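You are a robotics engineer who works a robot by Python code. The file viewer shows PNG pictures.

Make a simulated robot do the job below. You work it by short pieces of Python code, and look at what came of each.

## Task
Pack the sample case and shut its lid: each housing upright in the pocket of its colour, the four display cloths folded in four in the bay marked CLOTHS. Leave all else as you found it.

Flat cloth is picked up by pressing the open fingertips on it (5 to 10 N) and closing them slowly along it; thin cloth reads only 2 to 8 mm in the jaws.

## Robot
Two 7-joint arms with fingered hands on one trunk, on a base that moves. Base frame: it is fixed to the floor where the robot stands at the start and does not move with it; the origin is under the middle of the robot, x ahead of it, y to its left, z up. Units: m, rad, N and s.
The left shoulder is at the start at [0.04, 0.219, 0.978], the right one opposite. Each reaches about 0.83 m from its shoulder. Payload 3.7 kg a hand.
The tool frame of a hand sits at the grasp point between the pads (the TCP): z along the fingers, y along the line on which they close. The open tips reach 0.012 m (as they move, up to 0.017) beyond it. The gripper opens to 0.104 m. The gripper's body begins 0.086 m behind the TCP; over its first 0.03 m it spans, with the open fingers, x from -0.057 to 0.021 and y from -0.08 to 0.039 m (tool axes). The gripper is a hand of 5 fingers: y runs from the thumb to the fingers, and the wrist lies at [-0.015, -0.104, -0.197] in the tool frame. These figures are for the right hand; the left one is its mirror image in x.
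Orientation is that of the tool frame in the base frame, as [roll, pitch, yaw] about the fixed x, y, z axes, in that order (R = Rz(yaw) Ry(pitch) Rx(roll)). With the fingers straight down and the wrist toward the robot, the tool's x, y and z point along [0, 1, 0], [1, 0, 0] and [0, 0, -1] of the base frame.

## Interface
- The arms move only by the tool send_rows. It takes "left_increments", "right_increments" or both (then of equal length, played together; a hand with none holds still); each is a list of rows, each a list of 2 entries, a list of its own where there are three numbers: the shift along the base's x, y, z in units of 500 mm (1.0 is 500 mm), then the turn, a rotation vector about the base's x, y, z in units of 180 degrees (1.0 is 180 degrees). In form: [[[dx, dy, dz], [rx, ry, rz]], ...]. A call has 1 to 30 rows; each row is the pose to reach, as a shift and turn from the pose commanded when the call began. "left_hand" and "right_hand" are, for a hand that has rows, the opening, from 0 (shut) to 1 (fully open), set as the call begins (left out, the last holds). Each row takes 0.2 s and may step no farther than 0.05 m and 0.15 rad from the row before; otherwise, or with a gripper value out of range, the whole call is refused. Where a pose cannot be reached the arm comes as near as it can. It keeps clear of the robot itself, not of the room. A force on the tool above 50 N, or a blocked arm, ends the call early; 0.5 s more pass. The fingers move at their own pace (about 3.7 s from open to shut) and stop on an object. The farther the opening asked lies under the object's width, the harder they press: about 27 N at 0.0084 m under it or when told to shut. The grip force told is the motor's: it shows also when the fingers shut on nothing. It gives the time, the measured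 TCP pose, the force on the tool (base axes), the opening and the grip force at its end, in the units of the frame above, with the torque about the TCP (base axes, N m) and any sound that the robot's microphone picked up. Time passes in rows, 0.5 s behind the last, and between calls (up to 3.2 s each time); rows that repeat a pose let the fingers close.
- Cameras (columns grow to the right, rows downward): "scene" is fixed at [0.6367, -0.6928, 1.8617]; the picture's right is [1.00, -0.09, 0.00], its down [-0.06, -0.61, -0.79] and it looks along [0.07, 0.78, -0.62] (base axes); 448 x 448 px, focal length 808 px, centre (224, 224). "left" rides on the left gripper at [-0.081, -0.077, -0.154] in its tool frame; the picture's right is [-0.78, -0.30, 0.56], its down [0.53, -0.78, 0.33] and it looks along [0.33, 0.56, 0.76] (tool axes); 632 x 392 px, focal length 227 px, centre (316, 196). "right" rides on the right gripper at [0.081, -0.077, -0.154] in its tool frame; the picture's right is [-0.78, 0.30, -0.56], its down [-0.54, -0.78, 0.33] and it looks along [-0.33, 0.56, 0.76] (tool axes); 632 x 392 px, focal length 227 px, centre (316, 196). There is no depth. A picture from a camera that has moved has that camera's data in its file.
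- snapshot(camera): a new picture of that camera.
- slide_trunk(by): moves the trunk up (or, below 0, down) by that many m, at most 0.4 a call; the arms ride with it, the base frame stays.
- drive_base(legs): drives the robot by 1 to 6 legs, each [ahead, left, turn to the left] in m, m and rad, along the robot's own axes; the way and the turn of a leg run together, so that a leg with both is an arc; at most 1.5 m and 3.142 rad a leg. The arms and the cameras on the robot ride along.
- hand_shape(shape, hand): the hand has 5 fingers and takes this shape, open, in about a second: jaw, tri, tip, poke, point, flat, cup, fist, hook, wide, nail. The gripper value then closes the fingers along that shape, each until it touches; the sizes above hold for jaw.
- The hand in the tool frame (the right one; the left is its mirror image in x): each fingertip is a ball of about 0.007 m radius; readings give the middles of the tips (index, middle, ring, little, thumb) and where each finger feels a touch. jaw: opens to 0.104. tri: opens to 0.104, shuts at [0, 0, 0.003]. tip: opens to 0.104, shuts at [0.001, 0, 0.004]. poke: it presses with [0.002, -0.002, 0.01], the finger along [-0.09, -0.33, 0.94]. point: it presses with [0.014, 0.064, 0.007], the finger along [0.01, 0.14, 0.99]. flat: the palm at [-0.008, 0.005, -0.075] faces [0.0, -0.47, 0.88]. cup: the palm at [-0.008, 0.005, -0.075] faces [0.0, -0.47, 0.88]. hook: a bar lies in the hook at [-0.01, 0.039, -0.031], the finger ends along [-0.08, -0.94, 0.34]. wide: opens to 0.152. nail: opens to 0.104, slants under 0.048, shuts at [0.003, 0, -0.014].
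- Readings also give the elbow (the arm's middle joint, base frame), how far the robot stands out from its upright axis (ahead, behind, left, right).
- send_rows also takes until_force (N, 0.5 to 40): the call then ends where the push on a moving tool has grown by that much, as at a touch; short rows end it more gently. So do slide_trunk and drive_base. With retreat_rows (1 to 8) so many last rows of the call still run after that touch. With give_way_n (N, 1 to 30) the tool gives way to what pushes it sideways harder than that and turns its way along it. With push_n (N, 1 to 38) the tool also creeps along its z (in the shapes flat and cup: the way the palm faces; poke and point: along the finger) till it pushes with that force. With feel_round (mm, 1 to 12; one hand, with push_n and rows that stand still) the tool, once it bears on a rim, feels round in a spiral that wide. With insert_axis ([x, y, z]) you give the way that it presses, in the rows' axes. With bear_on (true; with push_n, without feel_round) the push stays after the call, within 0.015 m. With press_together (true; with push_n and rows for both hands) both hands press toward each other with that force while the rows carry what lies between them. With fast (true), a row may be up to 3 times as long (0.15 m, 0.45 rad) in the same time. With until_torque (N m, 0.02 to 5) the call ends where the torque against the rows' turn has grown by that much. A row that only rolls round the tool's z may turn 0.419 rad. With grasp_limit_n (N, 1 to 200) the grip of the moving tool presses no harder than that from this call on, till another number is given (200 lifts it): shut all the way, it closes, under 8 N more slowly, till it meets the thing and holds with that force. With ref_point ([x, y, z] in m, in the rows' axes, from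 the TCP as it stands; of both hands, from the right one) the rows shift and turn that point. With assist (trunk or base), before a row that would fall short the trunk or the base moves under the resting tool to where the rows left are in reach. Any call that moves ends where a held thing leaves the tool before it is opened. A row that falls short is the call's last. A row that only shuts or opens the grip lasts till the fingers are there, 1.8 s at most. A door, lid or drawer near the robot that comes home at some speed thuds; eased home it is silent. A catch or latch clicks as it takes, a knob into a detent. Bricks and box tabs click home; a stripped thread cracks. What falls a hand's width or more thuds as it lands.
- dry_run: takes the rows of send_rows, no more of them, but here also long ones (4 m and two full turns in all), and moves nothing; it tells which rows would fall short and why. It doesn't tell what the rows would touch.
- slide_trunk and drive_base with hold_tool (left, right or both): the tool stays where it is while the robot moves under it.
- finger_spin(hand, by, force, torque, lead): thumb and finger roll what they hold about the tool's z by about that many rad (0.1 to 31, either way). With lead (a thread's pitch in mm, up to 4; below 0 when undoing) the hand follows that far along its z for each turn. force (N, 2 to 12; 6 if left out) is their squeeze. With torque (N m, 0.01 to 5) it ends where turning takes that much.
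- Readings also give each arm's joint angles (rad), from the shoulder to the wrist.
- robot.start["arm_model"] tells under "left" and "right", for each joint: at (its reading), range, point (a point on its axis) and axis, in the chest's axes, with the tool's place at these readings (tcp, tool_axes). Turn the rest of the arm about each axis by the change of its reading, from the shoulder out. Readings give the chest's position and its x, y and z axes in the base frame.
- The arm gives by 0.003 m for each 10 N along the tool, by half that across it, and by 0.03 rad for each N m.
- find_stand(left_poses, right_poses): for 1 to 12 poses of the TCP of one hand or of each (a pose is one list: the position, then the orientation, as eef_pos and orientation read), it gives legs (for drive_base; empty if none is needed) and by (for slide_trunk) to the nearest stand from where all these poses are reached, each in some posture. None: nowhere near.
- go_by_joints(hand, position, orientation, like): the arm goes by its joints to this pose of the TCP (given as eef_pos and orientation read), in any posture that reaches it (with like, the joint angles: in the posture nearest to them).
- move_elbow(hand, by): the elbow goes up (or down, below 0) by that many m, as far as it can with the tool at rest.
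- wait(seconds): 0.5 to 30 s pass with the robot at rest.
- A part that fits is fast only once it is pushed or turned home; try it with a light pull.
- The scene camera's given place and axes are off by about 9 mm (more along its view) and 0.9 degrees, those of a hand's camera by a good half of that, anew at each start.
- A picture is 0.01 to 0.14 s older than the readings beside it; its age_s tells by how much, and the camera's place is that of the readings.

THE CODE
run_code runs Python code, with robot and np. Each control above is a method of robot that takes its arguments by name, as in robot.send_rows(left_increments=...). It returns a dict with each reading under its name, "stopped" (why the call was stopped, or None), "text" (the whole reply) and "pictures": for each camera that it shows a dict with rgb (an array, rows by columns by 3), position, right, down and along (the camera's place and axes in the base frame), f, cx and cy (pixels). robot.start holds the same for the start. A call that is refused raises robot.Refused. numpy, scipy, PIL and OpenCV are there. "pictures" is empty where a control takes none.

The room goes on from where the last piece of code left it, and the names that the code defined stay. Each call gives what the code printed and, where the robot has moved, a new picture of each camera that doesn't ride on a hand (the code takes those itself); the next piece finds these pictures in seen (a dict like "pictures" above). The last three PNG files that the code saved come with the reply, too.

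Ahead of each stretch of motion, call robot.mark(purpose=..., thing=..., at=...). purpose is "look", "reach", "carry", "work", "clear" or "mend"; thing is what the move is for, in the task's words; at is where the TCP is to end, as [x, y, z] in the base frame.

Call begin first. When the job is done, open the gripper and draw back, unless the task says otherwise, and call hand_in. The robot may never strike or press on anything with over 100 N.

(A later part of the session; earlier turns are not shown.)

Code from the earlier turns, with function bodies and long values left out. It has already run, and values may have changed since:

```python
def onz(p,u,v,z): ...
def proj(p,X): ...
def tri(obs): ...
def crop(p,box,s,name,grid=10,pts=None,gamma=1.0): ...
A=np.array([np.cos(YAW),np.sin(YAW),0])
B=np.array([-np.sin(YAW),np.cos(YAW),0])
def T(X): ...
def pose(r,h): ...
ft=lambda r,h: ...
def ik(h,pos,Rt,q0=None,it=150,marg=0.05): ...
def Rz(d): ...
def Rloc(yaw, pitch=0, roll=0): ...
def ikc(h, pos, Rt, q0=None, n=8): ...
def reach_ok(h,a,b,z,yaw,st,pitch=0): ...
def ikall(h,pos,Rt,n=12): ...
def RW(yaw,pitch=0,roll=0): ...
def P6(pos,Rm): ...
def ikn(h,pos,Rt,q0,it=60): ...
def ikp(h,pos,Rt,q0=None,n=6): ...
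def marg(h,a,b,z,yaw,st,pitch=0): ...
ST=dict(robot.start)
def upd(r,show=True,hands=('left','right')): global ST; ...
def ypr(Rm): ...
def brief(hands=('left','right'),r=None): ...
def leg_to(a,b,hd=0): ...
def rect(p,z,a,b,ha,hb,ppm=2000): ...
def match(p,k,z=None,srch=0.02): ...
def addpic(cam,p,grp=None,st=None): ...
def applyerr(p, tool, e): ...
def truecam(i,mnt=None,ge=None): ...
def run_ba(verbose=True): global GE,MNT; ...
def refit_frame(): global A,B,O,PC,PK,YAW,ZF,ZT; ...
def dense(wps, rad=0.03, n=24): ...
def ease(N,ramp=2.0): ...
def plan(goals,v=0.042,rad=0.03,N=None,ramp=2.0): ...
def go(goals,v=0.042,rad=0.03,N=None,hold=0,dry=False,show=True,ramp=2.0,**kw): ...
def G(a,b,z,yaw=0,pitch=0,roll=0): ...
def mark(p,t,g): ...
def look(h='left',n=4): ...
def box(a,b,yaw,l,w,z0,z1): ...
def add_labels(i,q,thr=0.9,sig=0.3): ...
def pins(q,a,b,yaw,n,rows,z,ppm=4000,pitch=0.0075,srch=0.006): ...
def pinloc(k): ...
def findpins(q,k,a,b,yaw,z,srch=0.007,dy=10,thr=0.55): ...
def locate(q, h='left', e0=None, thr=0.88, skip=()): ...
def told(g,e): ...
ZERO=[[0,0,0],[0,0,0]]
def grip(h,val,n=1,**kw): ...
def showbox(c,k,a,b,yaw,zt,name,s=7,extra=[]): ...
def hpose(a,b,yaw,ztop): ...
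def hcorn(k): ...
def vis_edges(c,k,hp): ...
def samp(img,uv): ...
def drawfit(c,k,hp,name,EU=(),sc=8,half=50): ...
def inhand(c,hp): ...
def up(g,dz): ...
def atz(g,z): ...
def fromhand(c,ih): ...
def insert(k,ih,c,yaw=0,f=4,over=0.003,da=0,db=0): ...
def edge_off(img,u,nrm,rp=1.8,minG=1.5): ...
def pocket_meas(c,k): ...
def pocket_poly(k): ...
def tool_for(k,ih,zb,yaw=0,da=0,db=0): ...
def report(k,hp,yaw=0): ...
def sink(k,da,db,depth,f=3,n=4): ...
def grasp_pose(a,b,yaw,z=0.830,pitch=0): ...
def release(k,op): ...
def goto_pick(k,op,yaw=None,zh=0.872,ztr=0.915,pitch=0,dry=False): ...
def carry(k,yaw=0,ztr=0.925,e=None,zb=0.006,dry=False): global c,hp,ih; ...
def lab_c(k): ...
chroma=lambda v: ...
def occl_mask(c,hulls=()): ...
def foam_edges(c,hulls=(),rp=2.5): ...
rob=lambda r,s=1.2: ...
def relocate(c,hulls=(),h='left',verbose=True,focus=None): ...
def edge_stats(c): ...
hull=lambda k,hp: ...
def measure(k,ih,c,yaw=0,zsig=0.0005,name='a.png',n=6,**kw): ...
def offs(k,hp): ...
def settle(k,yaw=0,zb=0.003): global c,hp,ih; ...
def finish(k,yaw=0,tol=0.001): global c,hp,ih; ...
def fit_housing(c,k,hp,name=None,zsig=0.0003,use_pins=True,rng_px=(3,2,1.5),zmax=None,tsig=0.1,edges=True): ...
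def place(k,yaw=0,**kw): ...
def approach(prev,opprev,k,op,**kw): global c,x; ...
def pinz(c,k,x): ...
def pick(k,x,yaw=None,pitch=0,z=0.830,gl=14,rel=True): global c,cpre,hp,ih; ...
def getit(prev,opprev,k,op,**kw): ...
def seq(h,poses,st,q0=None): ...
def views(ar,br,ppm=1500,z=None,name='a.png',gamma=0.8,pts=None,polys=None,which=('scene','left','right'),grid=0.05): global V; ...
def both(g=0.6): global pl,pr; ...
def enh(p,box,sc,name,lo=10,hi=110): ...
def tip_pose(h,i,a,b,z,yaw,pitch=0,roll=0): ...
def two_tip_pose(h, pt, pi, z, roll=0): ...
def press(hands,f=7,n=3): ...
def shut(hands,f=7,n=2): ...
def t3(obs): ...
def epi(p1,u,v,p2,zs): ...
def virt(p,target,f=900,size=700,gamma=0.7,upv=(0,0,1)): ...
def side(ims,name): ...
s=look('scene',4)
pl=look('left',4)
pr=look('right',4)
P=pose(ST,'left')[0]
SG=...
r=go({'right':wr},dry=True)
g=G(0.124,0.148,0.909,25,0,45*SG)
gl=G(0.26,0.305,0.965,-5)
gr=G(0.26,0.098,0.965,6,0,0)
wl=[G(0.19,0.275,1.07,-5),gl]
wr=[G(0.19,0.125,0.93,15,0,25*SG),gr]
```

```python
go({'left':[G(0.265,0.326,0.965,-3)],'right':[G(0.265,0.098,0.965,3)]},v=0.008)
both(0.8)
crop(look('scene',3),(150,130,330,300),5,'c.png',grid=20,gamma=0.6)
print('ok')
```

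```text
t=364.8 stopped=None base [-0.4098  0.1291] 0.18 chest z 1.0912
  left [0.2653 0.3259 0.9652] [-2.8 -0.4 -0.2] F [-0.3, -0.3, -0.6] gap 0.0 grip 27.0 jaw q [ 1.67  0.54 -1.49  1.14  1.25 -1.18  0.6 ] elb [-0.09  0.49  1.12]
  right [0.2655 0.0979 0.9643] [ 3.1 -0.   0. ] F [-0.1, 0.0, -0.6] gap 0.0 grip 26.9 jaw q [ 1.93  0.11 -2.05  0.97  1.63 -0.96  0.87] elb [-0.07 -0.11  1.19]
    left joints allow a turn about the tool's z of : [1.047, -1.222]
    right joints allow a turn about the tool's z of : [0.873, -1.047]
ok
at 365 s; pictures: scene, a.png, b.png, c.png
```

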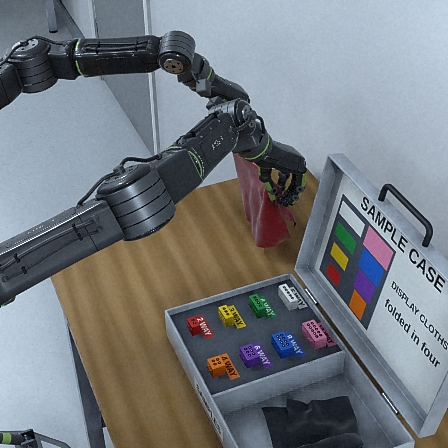

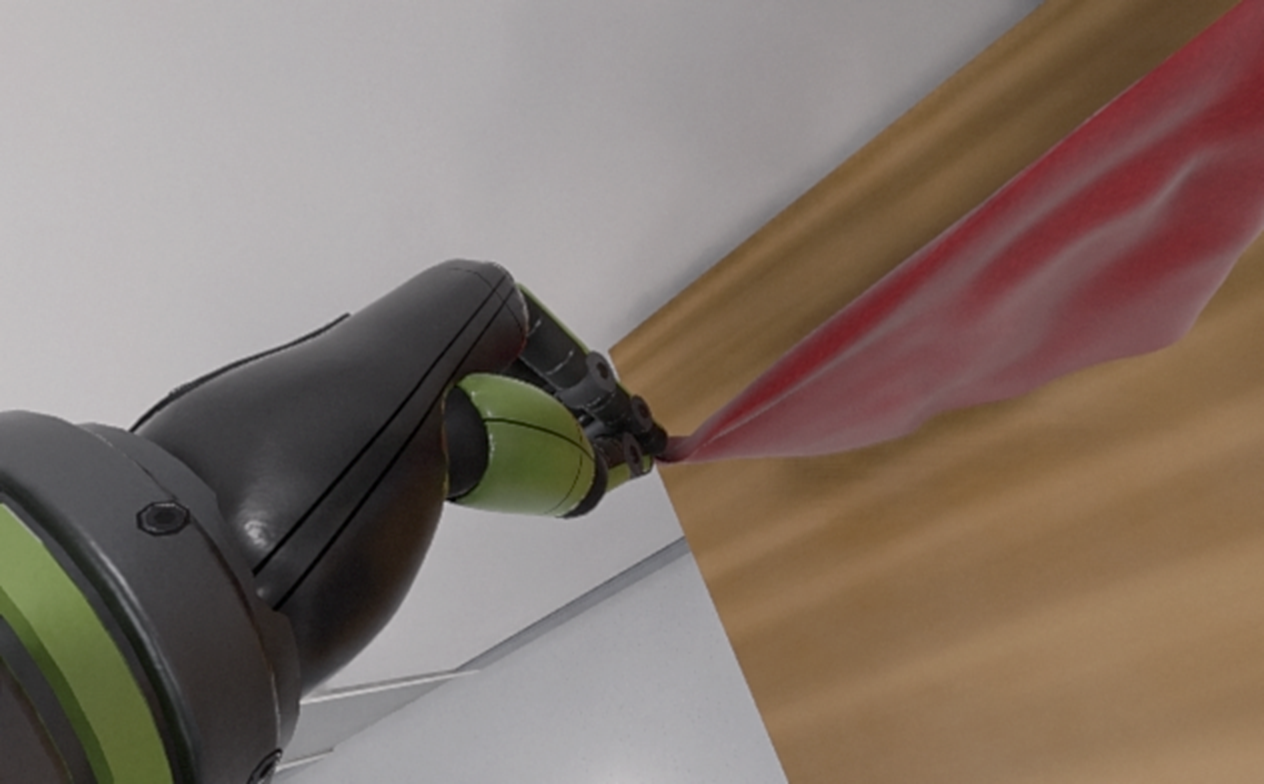

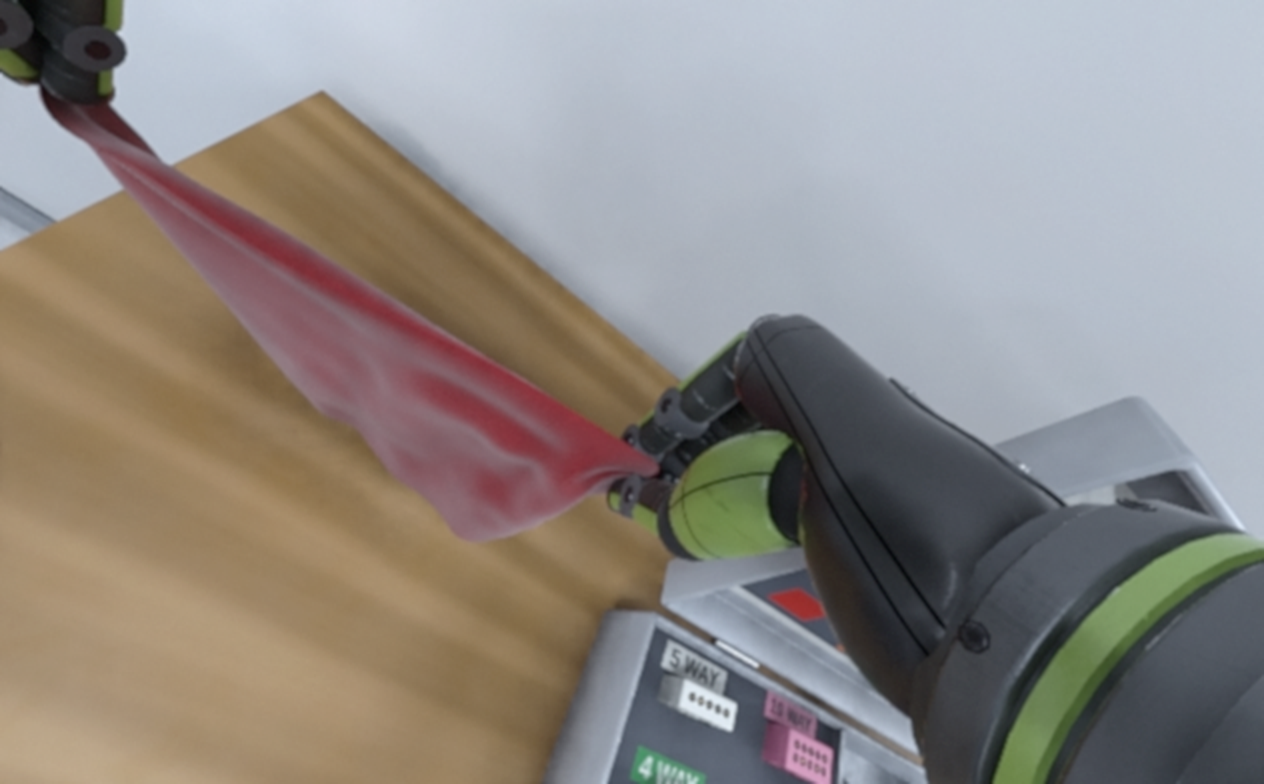

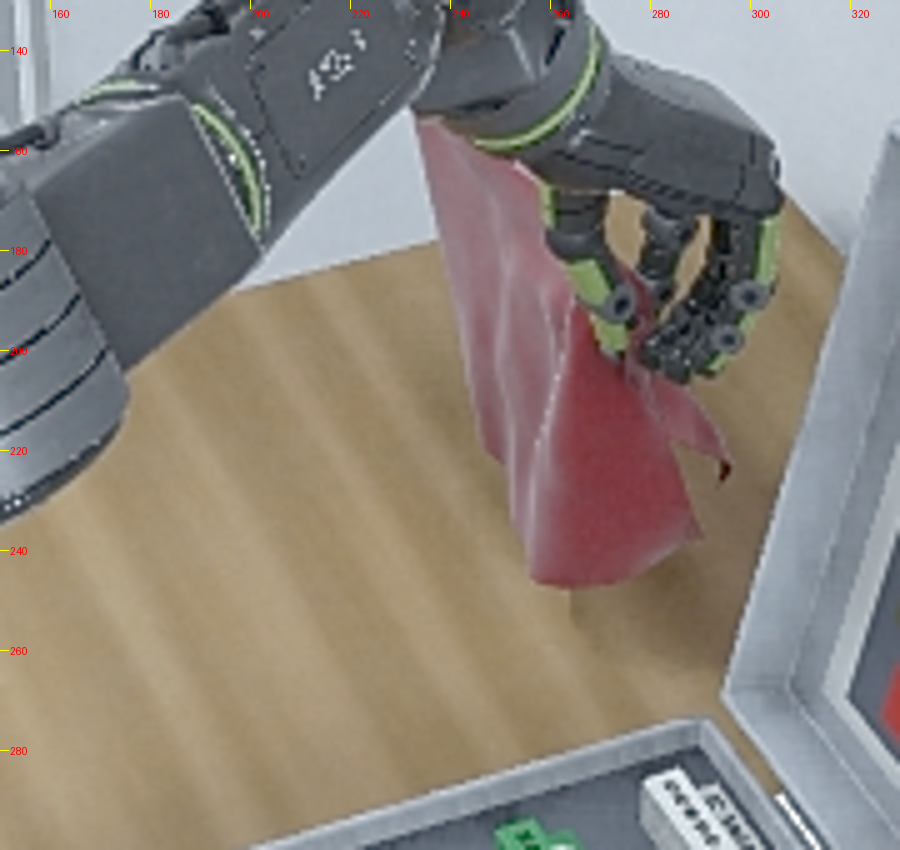

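```python
path=[(0.275,0.948,8),(0.22,0.925,15),(0.155,0.89,18),(0.10,0.855,18),(0.07,0.832,15)]
go({'left':[G(a,0.325,z,-3,p*0.3) for a,z,p in path],'right':[G(a,0.094,z,3,p*1.3) for a,z,p in path]},v=0.024,rad=0.03)
both(0.8)
views((-0.02,0.28),(0.0,0.40),ppm=1500,name='c.png',gamma=0.8)
print('ok')
```

```text
t=368.8 stopped=None base [-0.4098  0.1291] 0.18 chest z 1.0906
  left [0.0693 0.3255 0.8314] [-2.9  4.5  0.1] F [-0.1, -0.6, -0.5] gap 0.0 grip 26.7 jaw q [ 1.41  0.99 -1.63  2.14  0.69 -1.18  1.29] elb [-0.19  0.6   1.06]
  right [0.0696 0.0941 0.833 ] [ 3.  19.4  0. ] F [-0.1, 0.2, -0.3] gap 0.0 grip 26.8 jaw q [ 1.79  0.32 -2.19  2.12  0.46 -1.37  2.13] elb [-0.07 -0.17  1.15]
    left joints allow a turn about the tool's z of : [3.84, -1.92]
    right joints allow a turn about the tool's z of : [1.396, -4.538]
ok
at 369 s; pictures: scene, a.png, b.png, c.png
```

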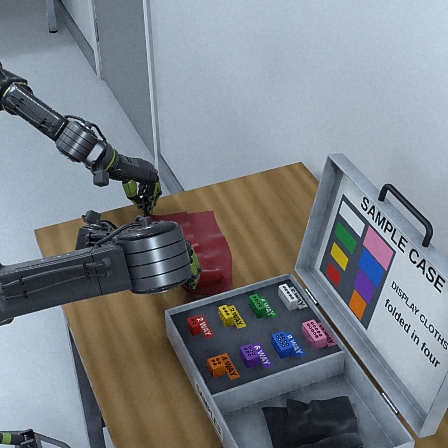

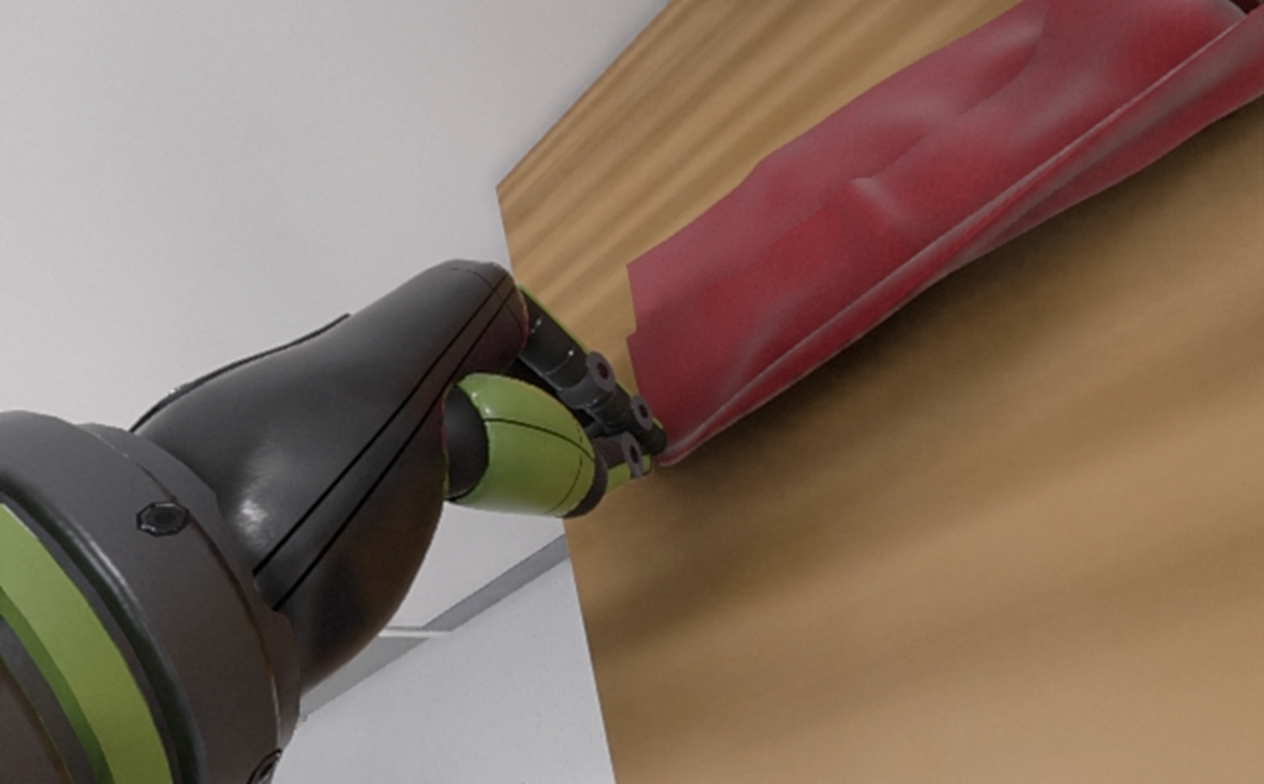

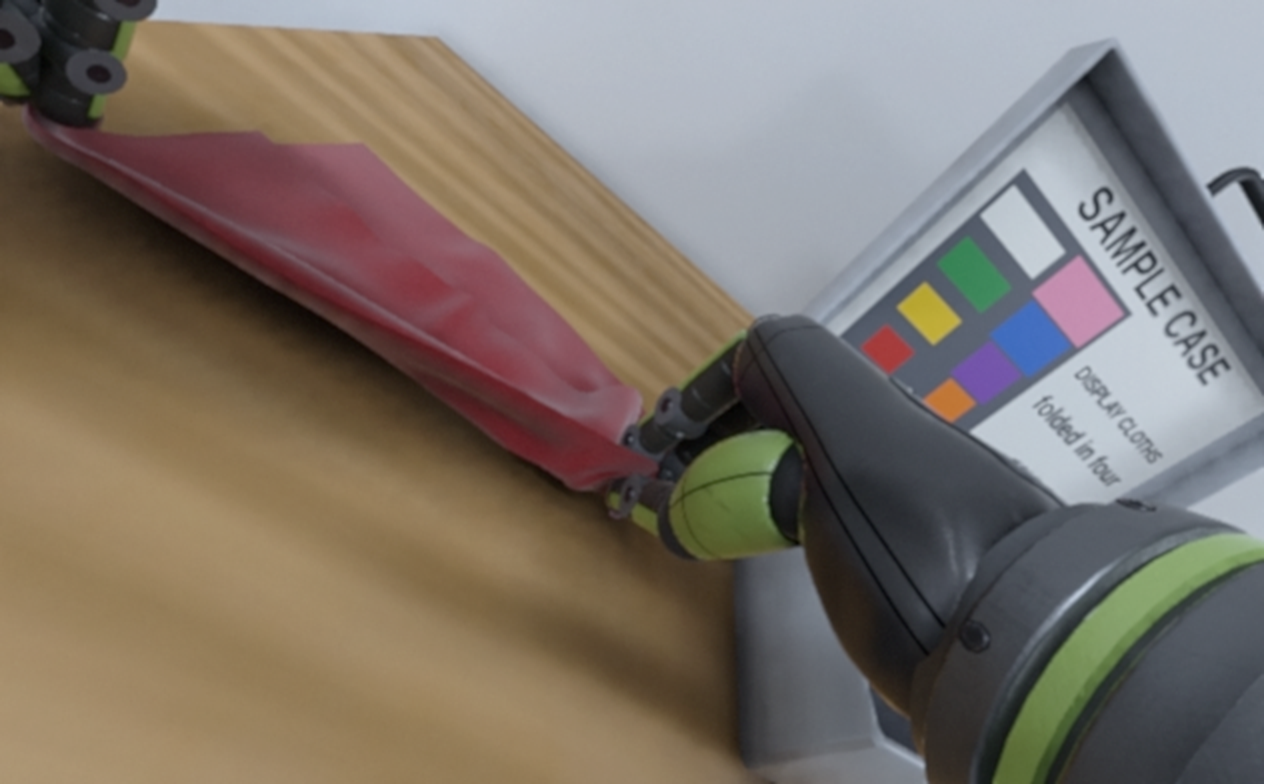

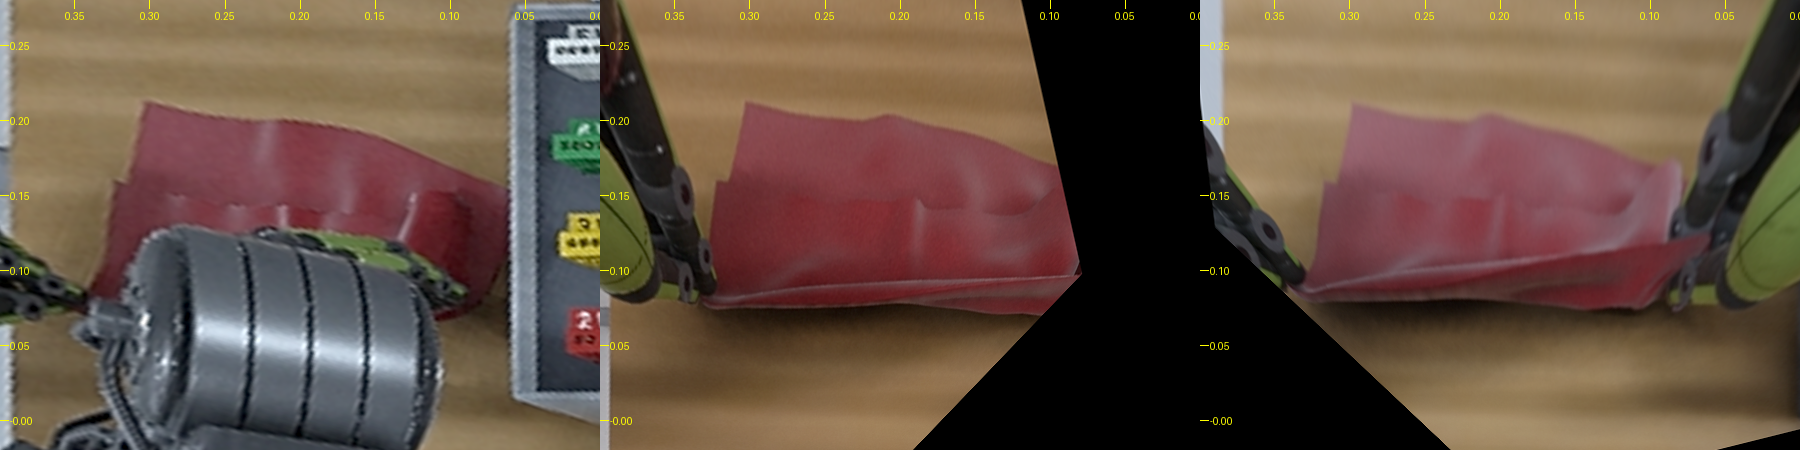

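```python
go({'left':[G(0.055,0.325,0.822,-3,3)],'right':[G(0.05,0.094,0.826,3,20)]},N=3)
go({'left':[G(0.045,0.325,0.826,-3,2)],'right':[G(0.030,0.094,0.828,3,16)]},N=4,ramp=1.0,left_hand=0.24,right_hand=0.24)
go({'left':[G(0.035,0.322,0.85,-4,0),G(0.08,0.31,0.89,-6,0)],'right':[G(0.012,0.094,0.85,4,8),G(0.07,0.095,0.89,6,0)]},v=0.03)
both(0.8)
views((-0.02,0.26),(0.02,0.38),ppm=1650,name='c.png',gamma=0.8,z=0.803,grid=0.02)
print('ok')
```

```text
t=369.9 stopped=None base [-0.4098  0.1292] 0.18 chest z 1.0912
  left [0.0552 0.3243 0.8223] [-2.8  3.3 -0.1] F [0.0, -0.6, -0.1] gap 0.0 grip 27.1 jaw q [ 1.38  1.   -1.64  2.18  0.68 -1.19  1.31] elb [-0.19  0.61  1.06]
  right [0.0499 0.0936 0.8253] [ 2.8 20.   0.1] F [0.0, 0.2, -0.5] gap 0.0 grip 26.4 jaw q [ 1.77  0.3  -2.21  2.17  0.42 -1.44  2.18] elb [-0.07 -0.17  1.14]
    left joints allow a turn about the tool's z of : [3.84, -1.92]
    right joints allow a turn about the tool's z of : [1.222, -4.712]
t=371.2 stopped=None base [-0.4098  0.1291] 0.18 chest z 1.0911
  left [0.0454 0.3249 0.8265] [-3.   1.8  0.2] F [-0.1, 0.0, -0.7] gap 0.0262 grip 0.1 jaw q [ 1.4   1.01 -1.63  2.2   0.72 -1.22  1.3 ] elb [-0.19  0.61  1.06]
  right [0.0302 0.0935 0.8281] [ 3.  16.1 -0.1] F [0.3, 0.3, -0.2] gap 0.0275 grip 0.0 jaw q [ 1.78  0.32 -2.17  2.22  0.51 -1.44  2.16] elb [-0.07 -0.17  1.14]
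    left joints allow a turn about the tool's z of : [3.84, -1.92]
    right joints allow a turn about the tool's z of : [1.222, -4.887]
t=372.9 stopped=None base [-0.4098  0.1292] 0.18 chest z 1.0917
  left [0.0794 0.3101 0.8896] [-6.2 -0.3 -0.2] F [-0.3, -0.1, -0.5] gap 0.026 grip 0.1 jaw q [ 1.56  0.93 -1.57  2.07  1.   -1.25  1.12] elb [-0.17  0.59  1.09]
  right [0.0703 0.0951 0.8911] [ 6.3 -0.2  0. ] F [0.4, -0.1, -0.3] gap 0.0275 grip 0.0 jaw q [ 1.97  0.4  -2.04  1.97  1.11 -1.1   1.63] elb [-0.09 -0.2   1.2 ]
    left joints allow a turn about the tool's z of : [3.665, -2.443]
    right joints allow a turn about the tool's z of : [2.094, -3.84]
ok
at 373 s; pictures: scene, a.png, b.png, c.png
```

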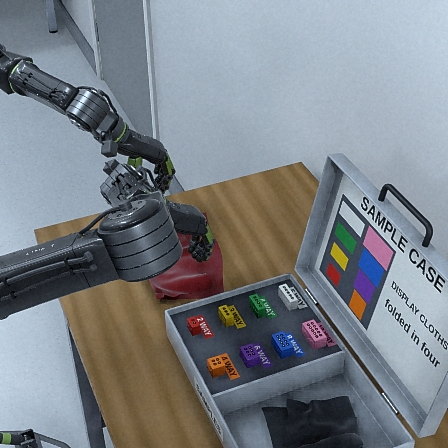

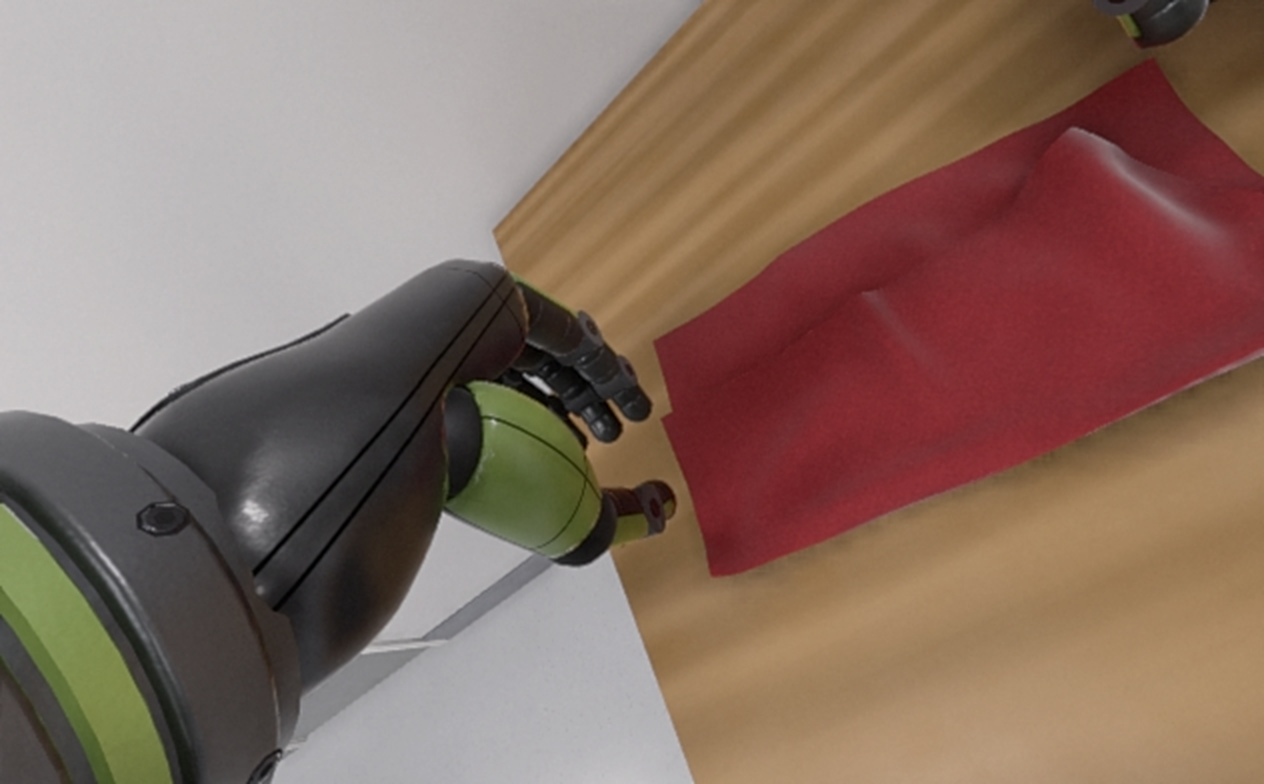

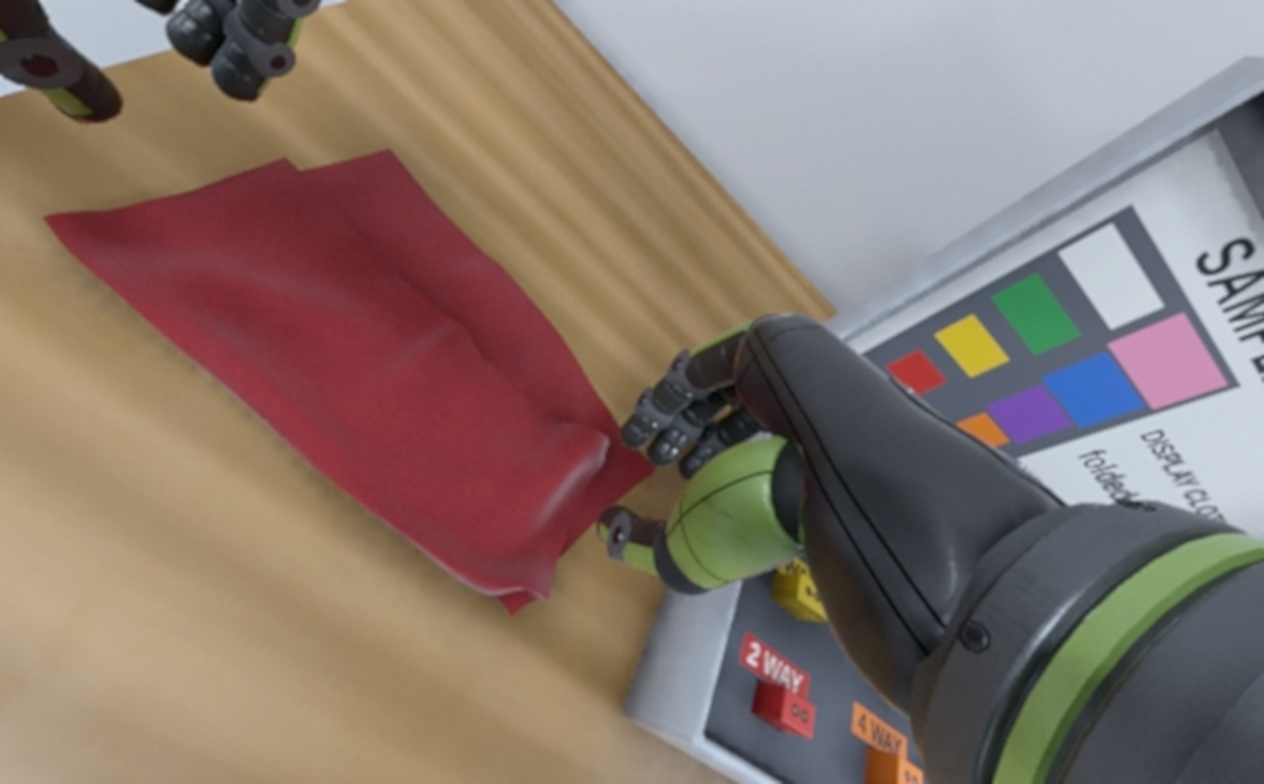

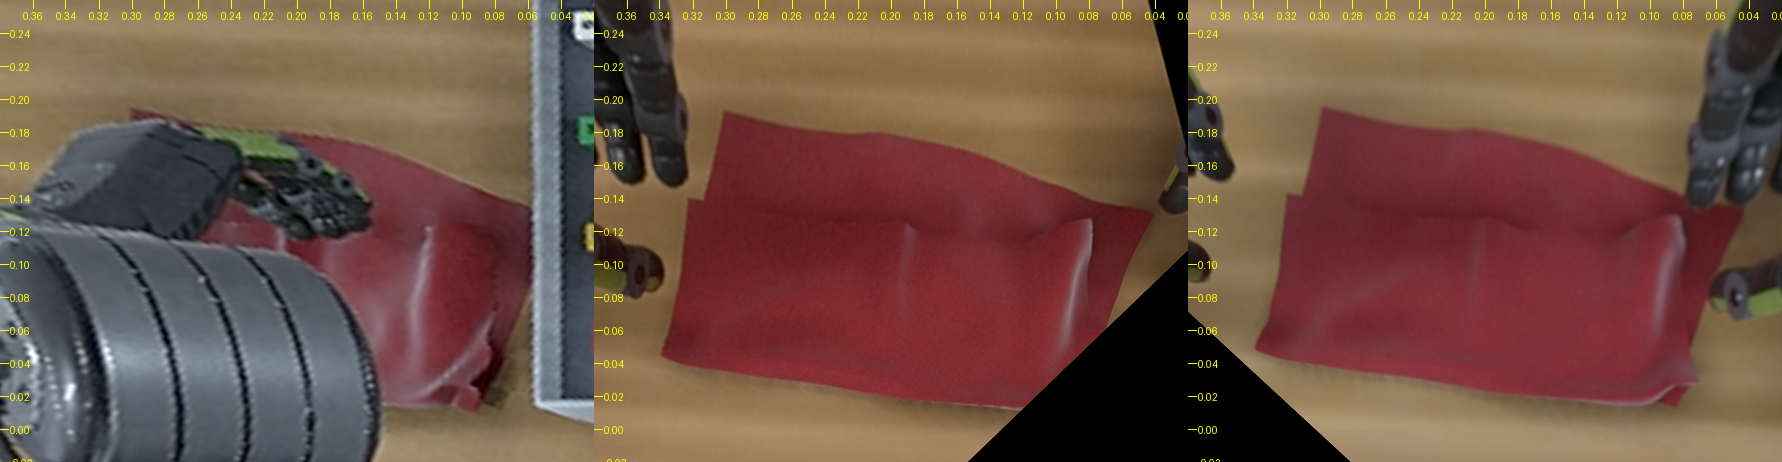

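```python
gl=G(0.104,0.298,0.8145,-8);gr=G(0.081,0.096,0.8145,2)
mark('mend','red cloth',gl)
go({'left':[up(gl,0.025),gl],'right':[up(gr,0.025),gr]},v=0.025,left_hand=0.21,right_hand=0.21)
press(['left','right'],5,2)
shut(['left','right'],5)
print(ST['left_fingertips'],ST['right_fingertips'])
go({'left':[G(0.098,0.296,0.85,-8),G(0.092,0.292,0.885,-10)],'right':[G(0.072,0.096,0.845,2),G(0.058,0.094,0.872,0)]},v=0.018)
both(0.8)
views((-0.02,0.26),(0.02,0.38),ppm=1650,name='c.png',gamma=0.8,z=0.803,grid=0.02)
print('ok')
```

```text
t=374.4 stopped=None base [-0.4098  0.1291] 0.18 chest z 1.0908
  left [0.1041 0.2983 0.8144] [-8.   0.3  0.2] F [0.0, 0.0, -0.4] gap 0.0222 grip 0.1 jaw q [ 1.42  0.85 -1.65  1.94  0.82 -1.1   1.14] elb [-0.15  0.57  1.06]
  right [0.0809 0.0968 0.814 ] [2.1 0.  0. ] F [0.2, 0.0, -0.1] gap 0.0196 grip 0.1 jaw q [ 1.8   0.33 -2.11  1.89  0.92 -1.1   1.8 ] elb [-0.07 -0.18  1.15]
    left joints allow a turn about the tool's z of : [3.491, -2.269]
    right joints allow a turn about the tool's z of : [2.094, -0.873]
t=375.3 stopped=None base [-0.4098  0.1291] 0.18 chest z 1.0909
  left [0.1044 0.2984 0.8129] [-8.1  0.4  0.2] F [-0.6, 0.3, 3.8] gap 0.0224 grip 0.1 jaw q [ 1.42  0.85 -1.65  1.93  0.81 -1.09  1.14] elb [-0.15  0.57  1.06]
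  right [0.0811 0.0969 0.812 ] [2.1 0.1 0. ] F [0.0, -0.8, 5.5] gap 0.0198 grip 0.1 jaw q [ 1.8   0.33 -2.11  1.88  0.91 -1.1   1.8 ] elb [-0.07 -0.18  1.15]
    left_mean force : [-0.04, 0.22, 1.94]
    right_mean force : [0.09, -0.45, 2.55]
    left joints allow a turn about the tool's z of : [3.491, -2.269]
    right joints allow a turn about the tool's z of : [1.92, -0.873]
t=377.6 stopped=None base [-0.4098  0.1291] 0.18 chest z 1.0908
  left [0.1052 0.298  0.8136] [-8.2  0.5  0.2] F [-0.6, -0.9, 4.9] gap 0.0 grip 27.3 jaw q [ 1.42  0.85 -1.65  1.93  0.81 -1.09  1.14] elb [-0.15  0.57  1.06]
  right [0.081  0.0967 0.8125] [2.1 0.1 0.1] F [-1.1, 0.3, 4.7] gap 0.0 grip 27.1 jaw q [ 1.8   0.33 -2.11  1.88  0.91 -1.1   1.8 ] elb [-0.07 -0.18  1.15]
    left_mean force : [-0.45, -1.26, 5.26]
    right_mean force : [-0.95, 0.6, 4.23]
    left joints allow a turn about the tool's z of : [3.491, -2.269]
    right joints allow a turn about the tool's z of : [1.92, -0.873]
[[-0.0055, -0.0002, 0.0029], [0.0116, 0.003, 0.0051], [0.0278, -0.0008, 0.0002], [0.0433, 0.0009, -0.0121], [0.0036, 0.0016, 0.0001]] [[0.006, 0.0041, 0.0047], [-0.0121, 0.0054, 0.0039], [-0.0267, -0.0008, -0.0008], [-0.042, 0.0012, -0.0118], [-0.0022, -0.0054, 0.0032]]
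t=379.6 stopped=None base [-0.4098  0.1291] 0.18 chest z 1.0906
  left [0.0915 0.2924 0.8823] [-9.7 -0.3 -0.2] F [-0.2, 0.2, -0.5] gap 0.0 grip 3.2 jaw q [ 1.54  0.88 -1.56  2.01  1.   -1.21  1.06] elb [-0.15  0.58  1.08]
  right [0.0578 0.0934 0.8693] [-0.4 -0.  -0.2] F [-0.2, -0.3, -0.5] gap 0.0 grip 27.0 jaw q [ 1.93  0.37 -2.05  2.    1.05 -1.2   1.81] elb [-0.08 -0.19  1.19]
    left joints allow a turn about the tool's z of : [3.491, -2.269]
    right joints allow a turn about the tool's z of : [2.094, -0.873]
ok
at 380 s; pictures: scene, a.png, b.png, c.png
```

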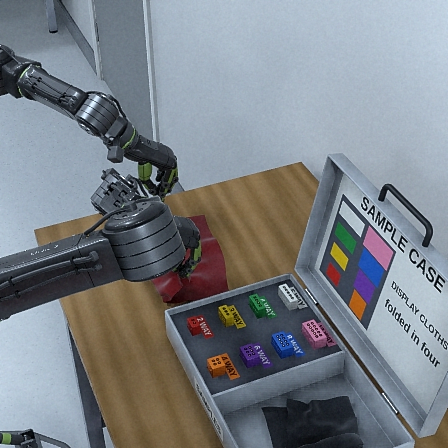

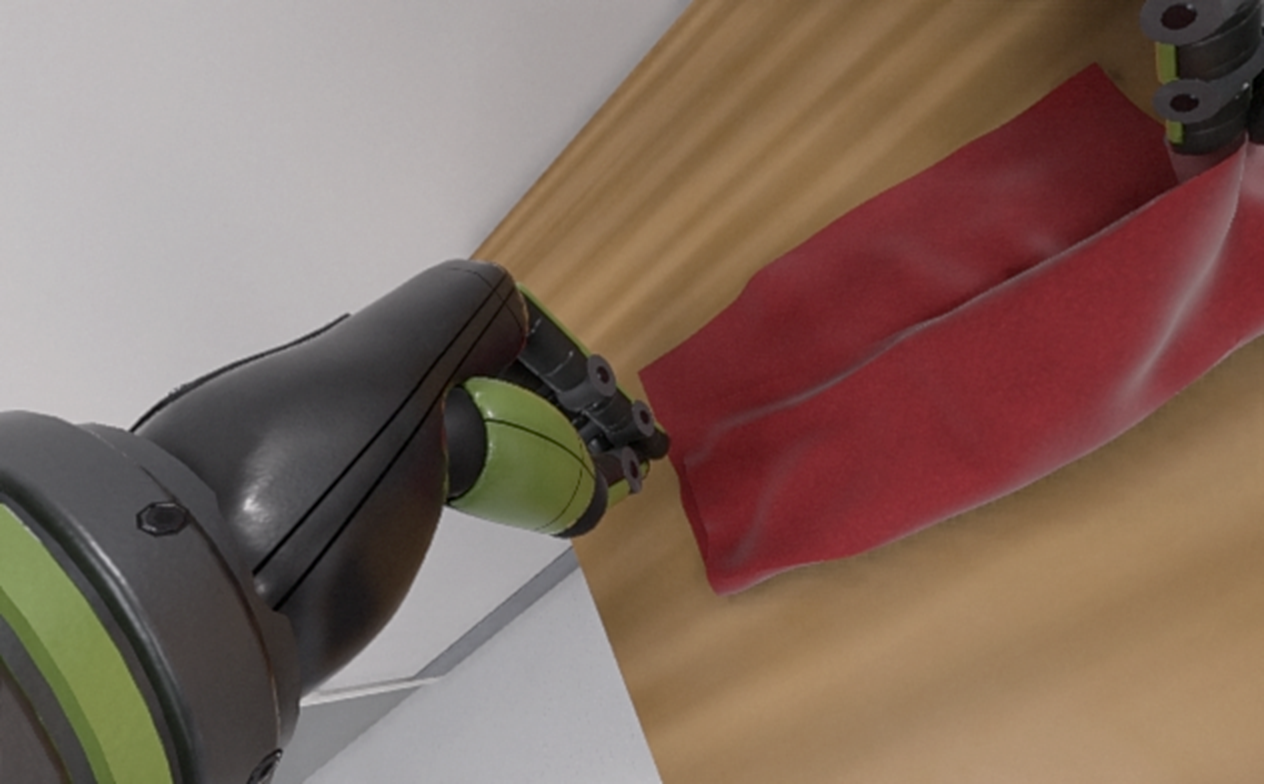

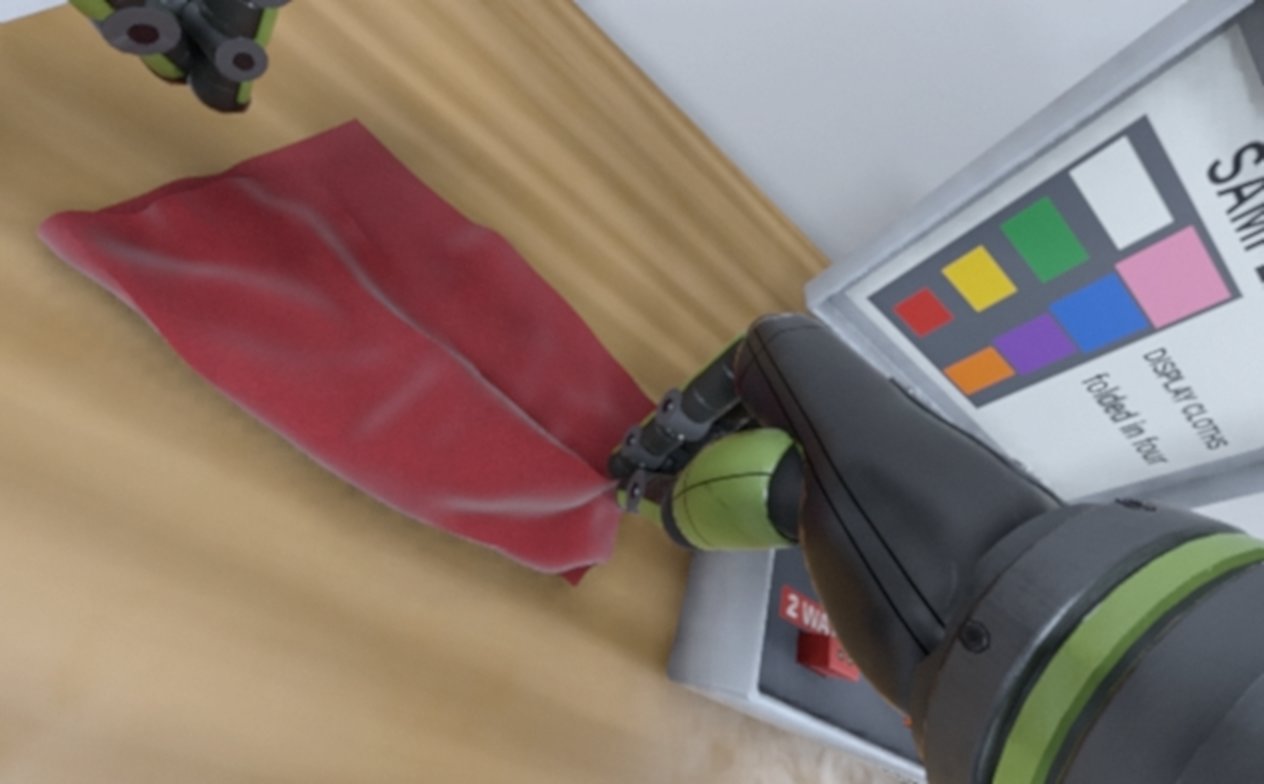

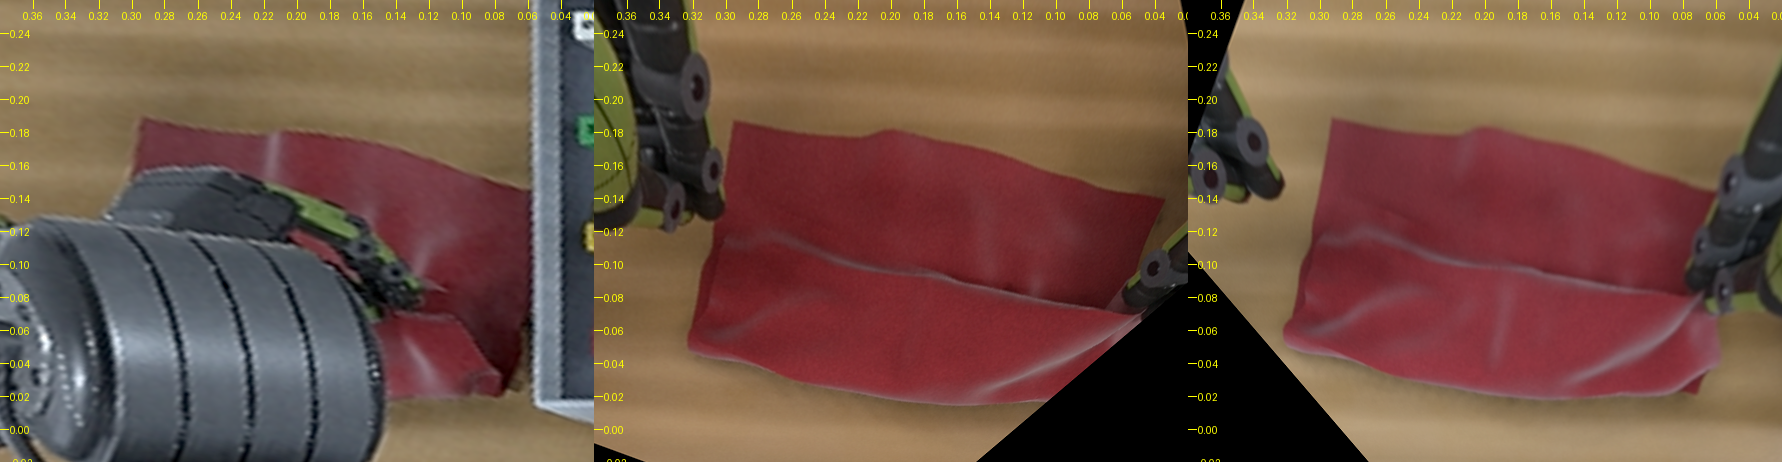

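```python
def shut(hands,f=7,n=2,lim=27):
    r=upd(robot.send_rows(**{h+'_increments':[ZERO]*n for h in hands},**{h+'_hand':0 for h in hands},push_n=f,grasp_limit_n=lim),hands=hands)
    for i in range(4):
        if all(ST[h+'_gripper_force']>0.7*lim for h in hands): break
        r=upd(robot.send_rows(**{h+'_increments':[ZERO]*2 for h in hands},push_n=f),hands=hands)
    for h in hands: print(h,'tips',ST[h+'_fingertips'][0],ST[h+'_fingertips'][1],'thumb',ST[h+'_fingertips'][4])
    return r
gl=G(0.099,0.277,0.8145,-12)
go({'left':[up(gl,0.025),gl],'right':[G(0.062,0.096,0.862,8)]},v=0.018,left_hand=0.31)
press(['left'],5,2)
shut(['left'],5,lim=14)
go({'left':[G(0.095,0.276,0.85,-13),G(0.09,0.274,0.88,-14)],'right':[G(0.060,0.094,0.87,10)]},v=0.018)
both(0.8)
views((-0.02,0.26),(0.02,0.38),ppm=1650,name='c.png',gamma=0.8,z=0.803,grid=0.02)
print(ST['left_fingertips'])
```

```text
t=381.4 stopped=None base [-0.4098  0.1291] 0.18 chest z 1.091
  left [0.0985 0.2767 0.8142] [-12.4   0.   -0.2] F [-0.5, 0.1, -0.4] gap 0.0348 grip 1.2 jaw q [ 1.41  0.82 -1.63  1.94  0.83 -1.09  1.09] elb [-0.14  0.57  1.05]
  right [0.0617 0.0957 0.8618] [7.9 0.1 0.3] F [0.0, 0.0, 0.0] gap 0.0 grip 26.7 jaw q [ 1.91  0.41 -2.06  2.    1.   -1.09  1.68] elb [-0.08 -0.2   1.18]
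    left joints allow a turn about the tool's z of : [3.491, -2.269]
    right joints allow a turn about the tool's z of : [2.269, -0.698]
t=382.4 stopped=None base [-0.4098  0.1291] 0.18 chest z 1.091
  left [0.0991 0.2759 0.8122] [-12.4   0.3  -0.1] F [-0.5, 0.2, 3.6] gap 0.0255 grip 1.6 jaw q [ 1.4   0.82 -1.63  1.94  0.82 -1.08  1.09] elb [-0.14  0.57  1.05]
    left_mean force : [-0.2, 0.26, 1.6]
    right_mean force : [0.01, 0.09, -0.07]
    left joints allow a turn about the tool's z of : [3.491, -2.269]
t=384.0 stopped=None base [-0.4098  0.1292] 0.18 chest z 1.0912
  left [0.0989 0.2767 0.8116] [-12.4   0.4  -0.2] F [-1.2, 1.4, 7.3] gap 0.0097 grip 13.9 jaw q [ 1.4   0.82 -1.63  1.94  0.82 -1.08  1.1 ] elb [-0.14  0.57  1.05]
    left_mean force : [-0.24, 0.97, 5.89]
    right_mean force : [0.02, 0.1, -0.09]
    left joints allow a turn about the tool's z of : [3.491, -2.269]
left tips [-0.0058, 0.01, 0.0032] [0.0102, 0.0095, 0.0032] thumb [-0.0013, -0.0026, 0.0]
t=385.9 stopped=None base [-0.4098  0.1291] 0.18 chest z 1.0908
  left [0.0895 0.2742 0.8761] [-13.7  -0.4   0.3] F [-0.5, -0.1, -0.2] gap 0.0048 grip 13.9 jaw q [ 1.51  0.84 -1.55  2.    0.99 -1.2   1.02] elb [-0.15  0.57  1.08]
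  right [0.0603 0.0944 0.8698] [10.2 -0.1  0.2] F [0.0, -0.3, -0.2] gap 0.0 grip 27.3 jaw q [ 1.92  0.43 -2.05  2.01  1.02 -1.07  1.63] elb [-0.09 -0.21  1.19]
    left joints allow a turn about the tool's z of : [3.491, -2.269]
    right joints allow a turn about the tool's z of : [2.269, -0.698]
[[-0.0063, 0.0095, 0.0039], [0.0106, 0.0081, 0.0029], [0.0285, 0.004, 0.0003], [0.0418, 0.0059, -0.0119], [0.0006, -0.0019, -0.0009]]
at 387 s; pictures: scene, a.png, b.png, c.png
```

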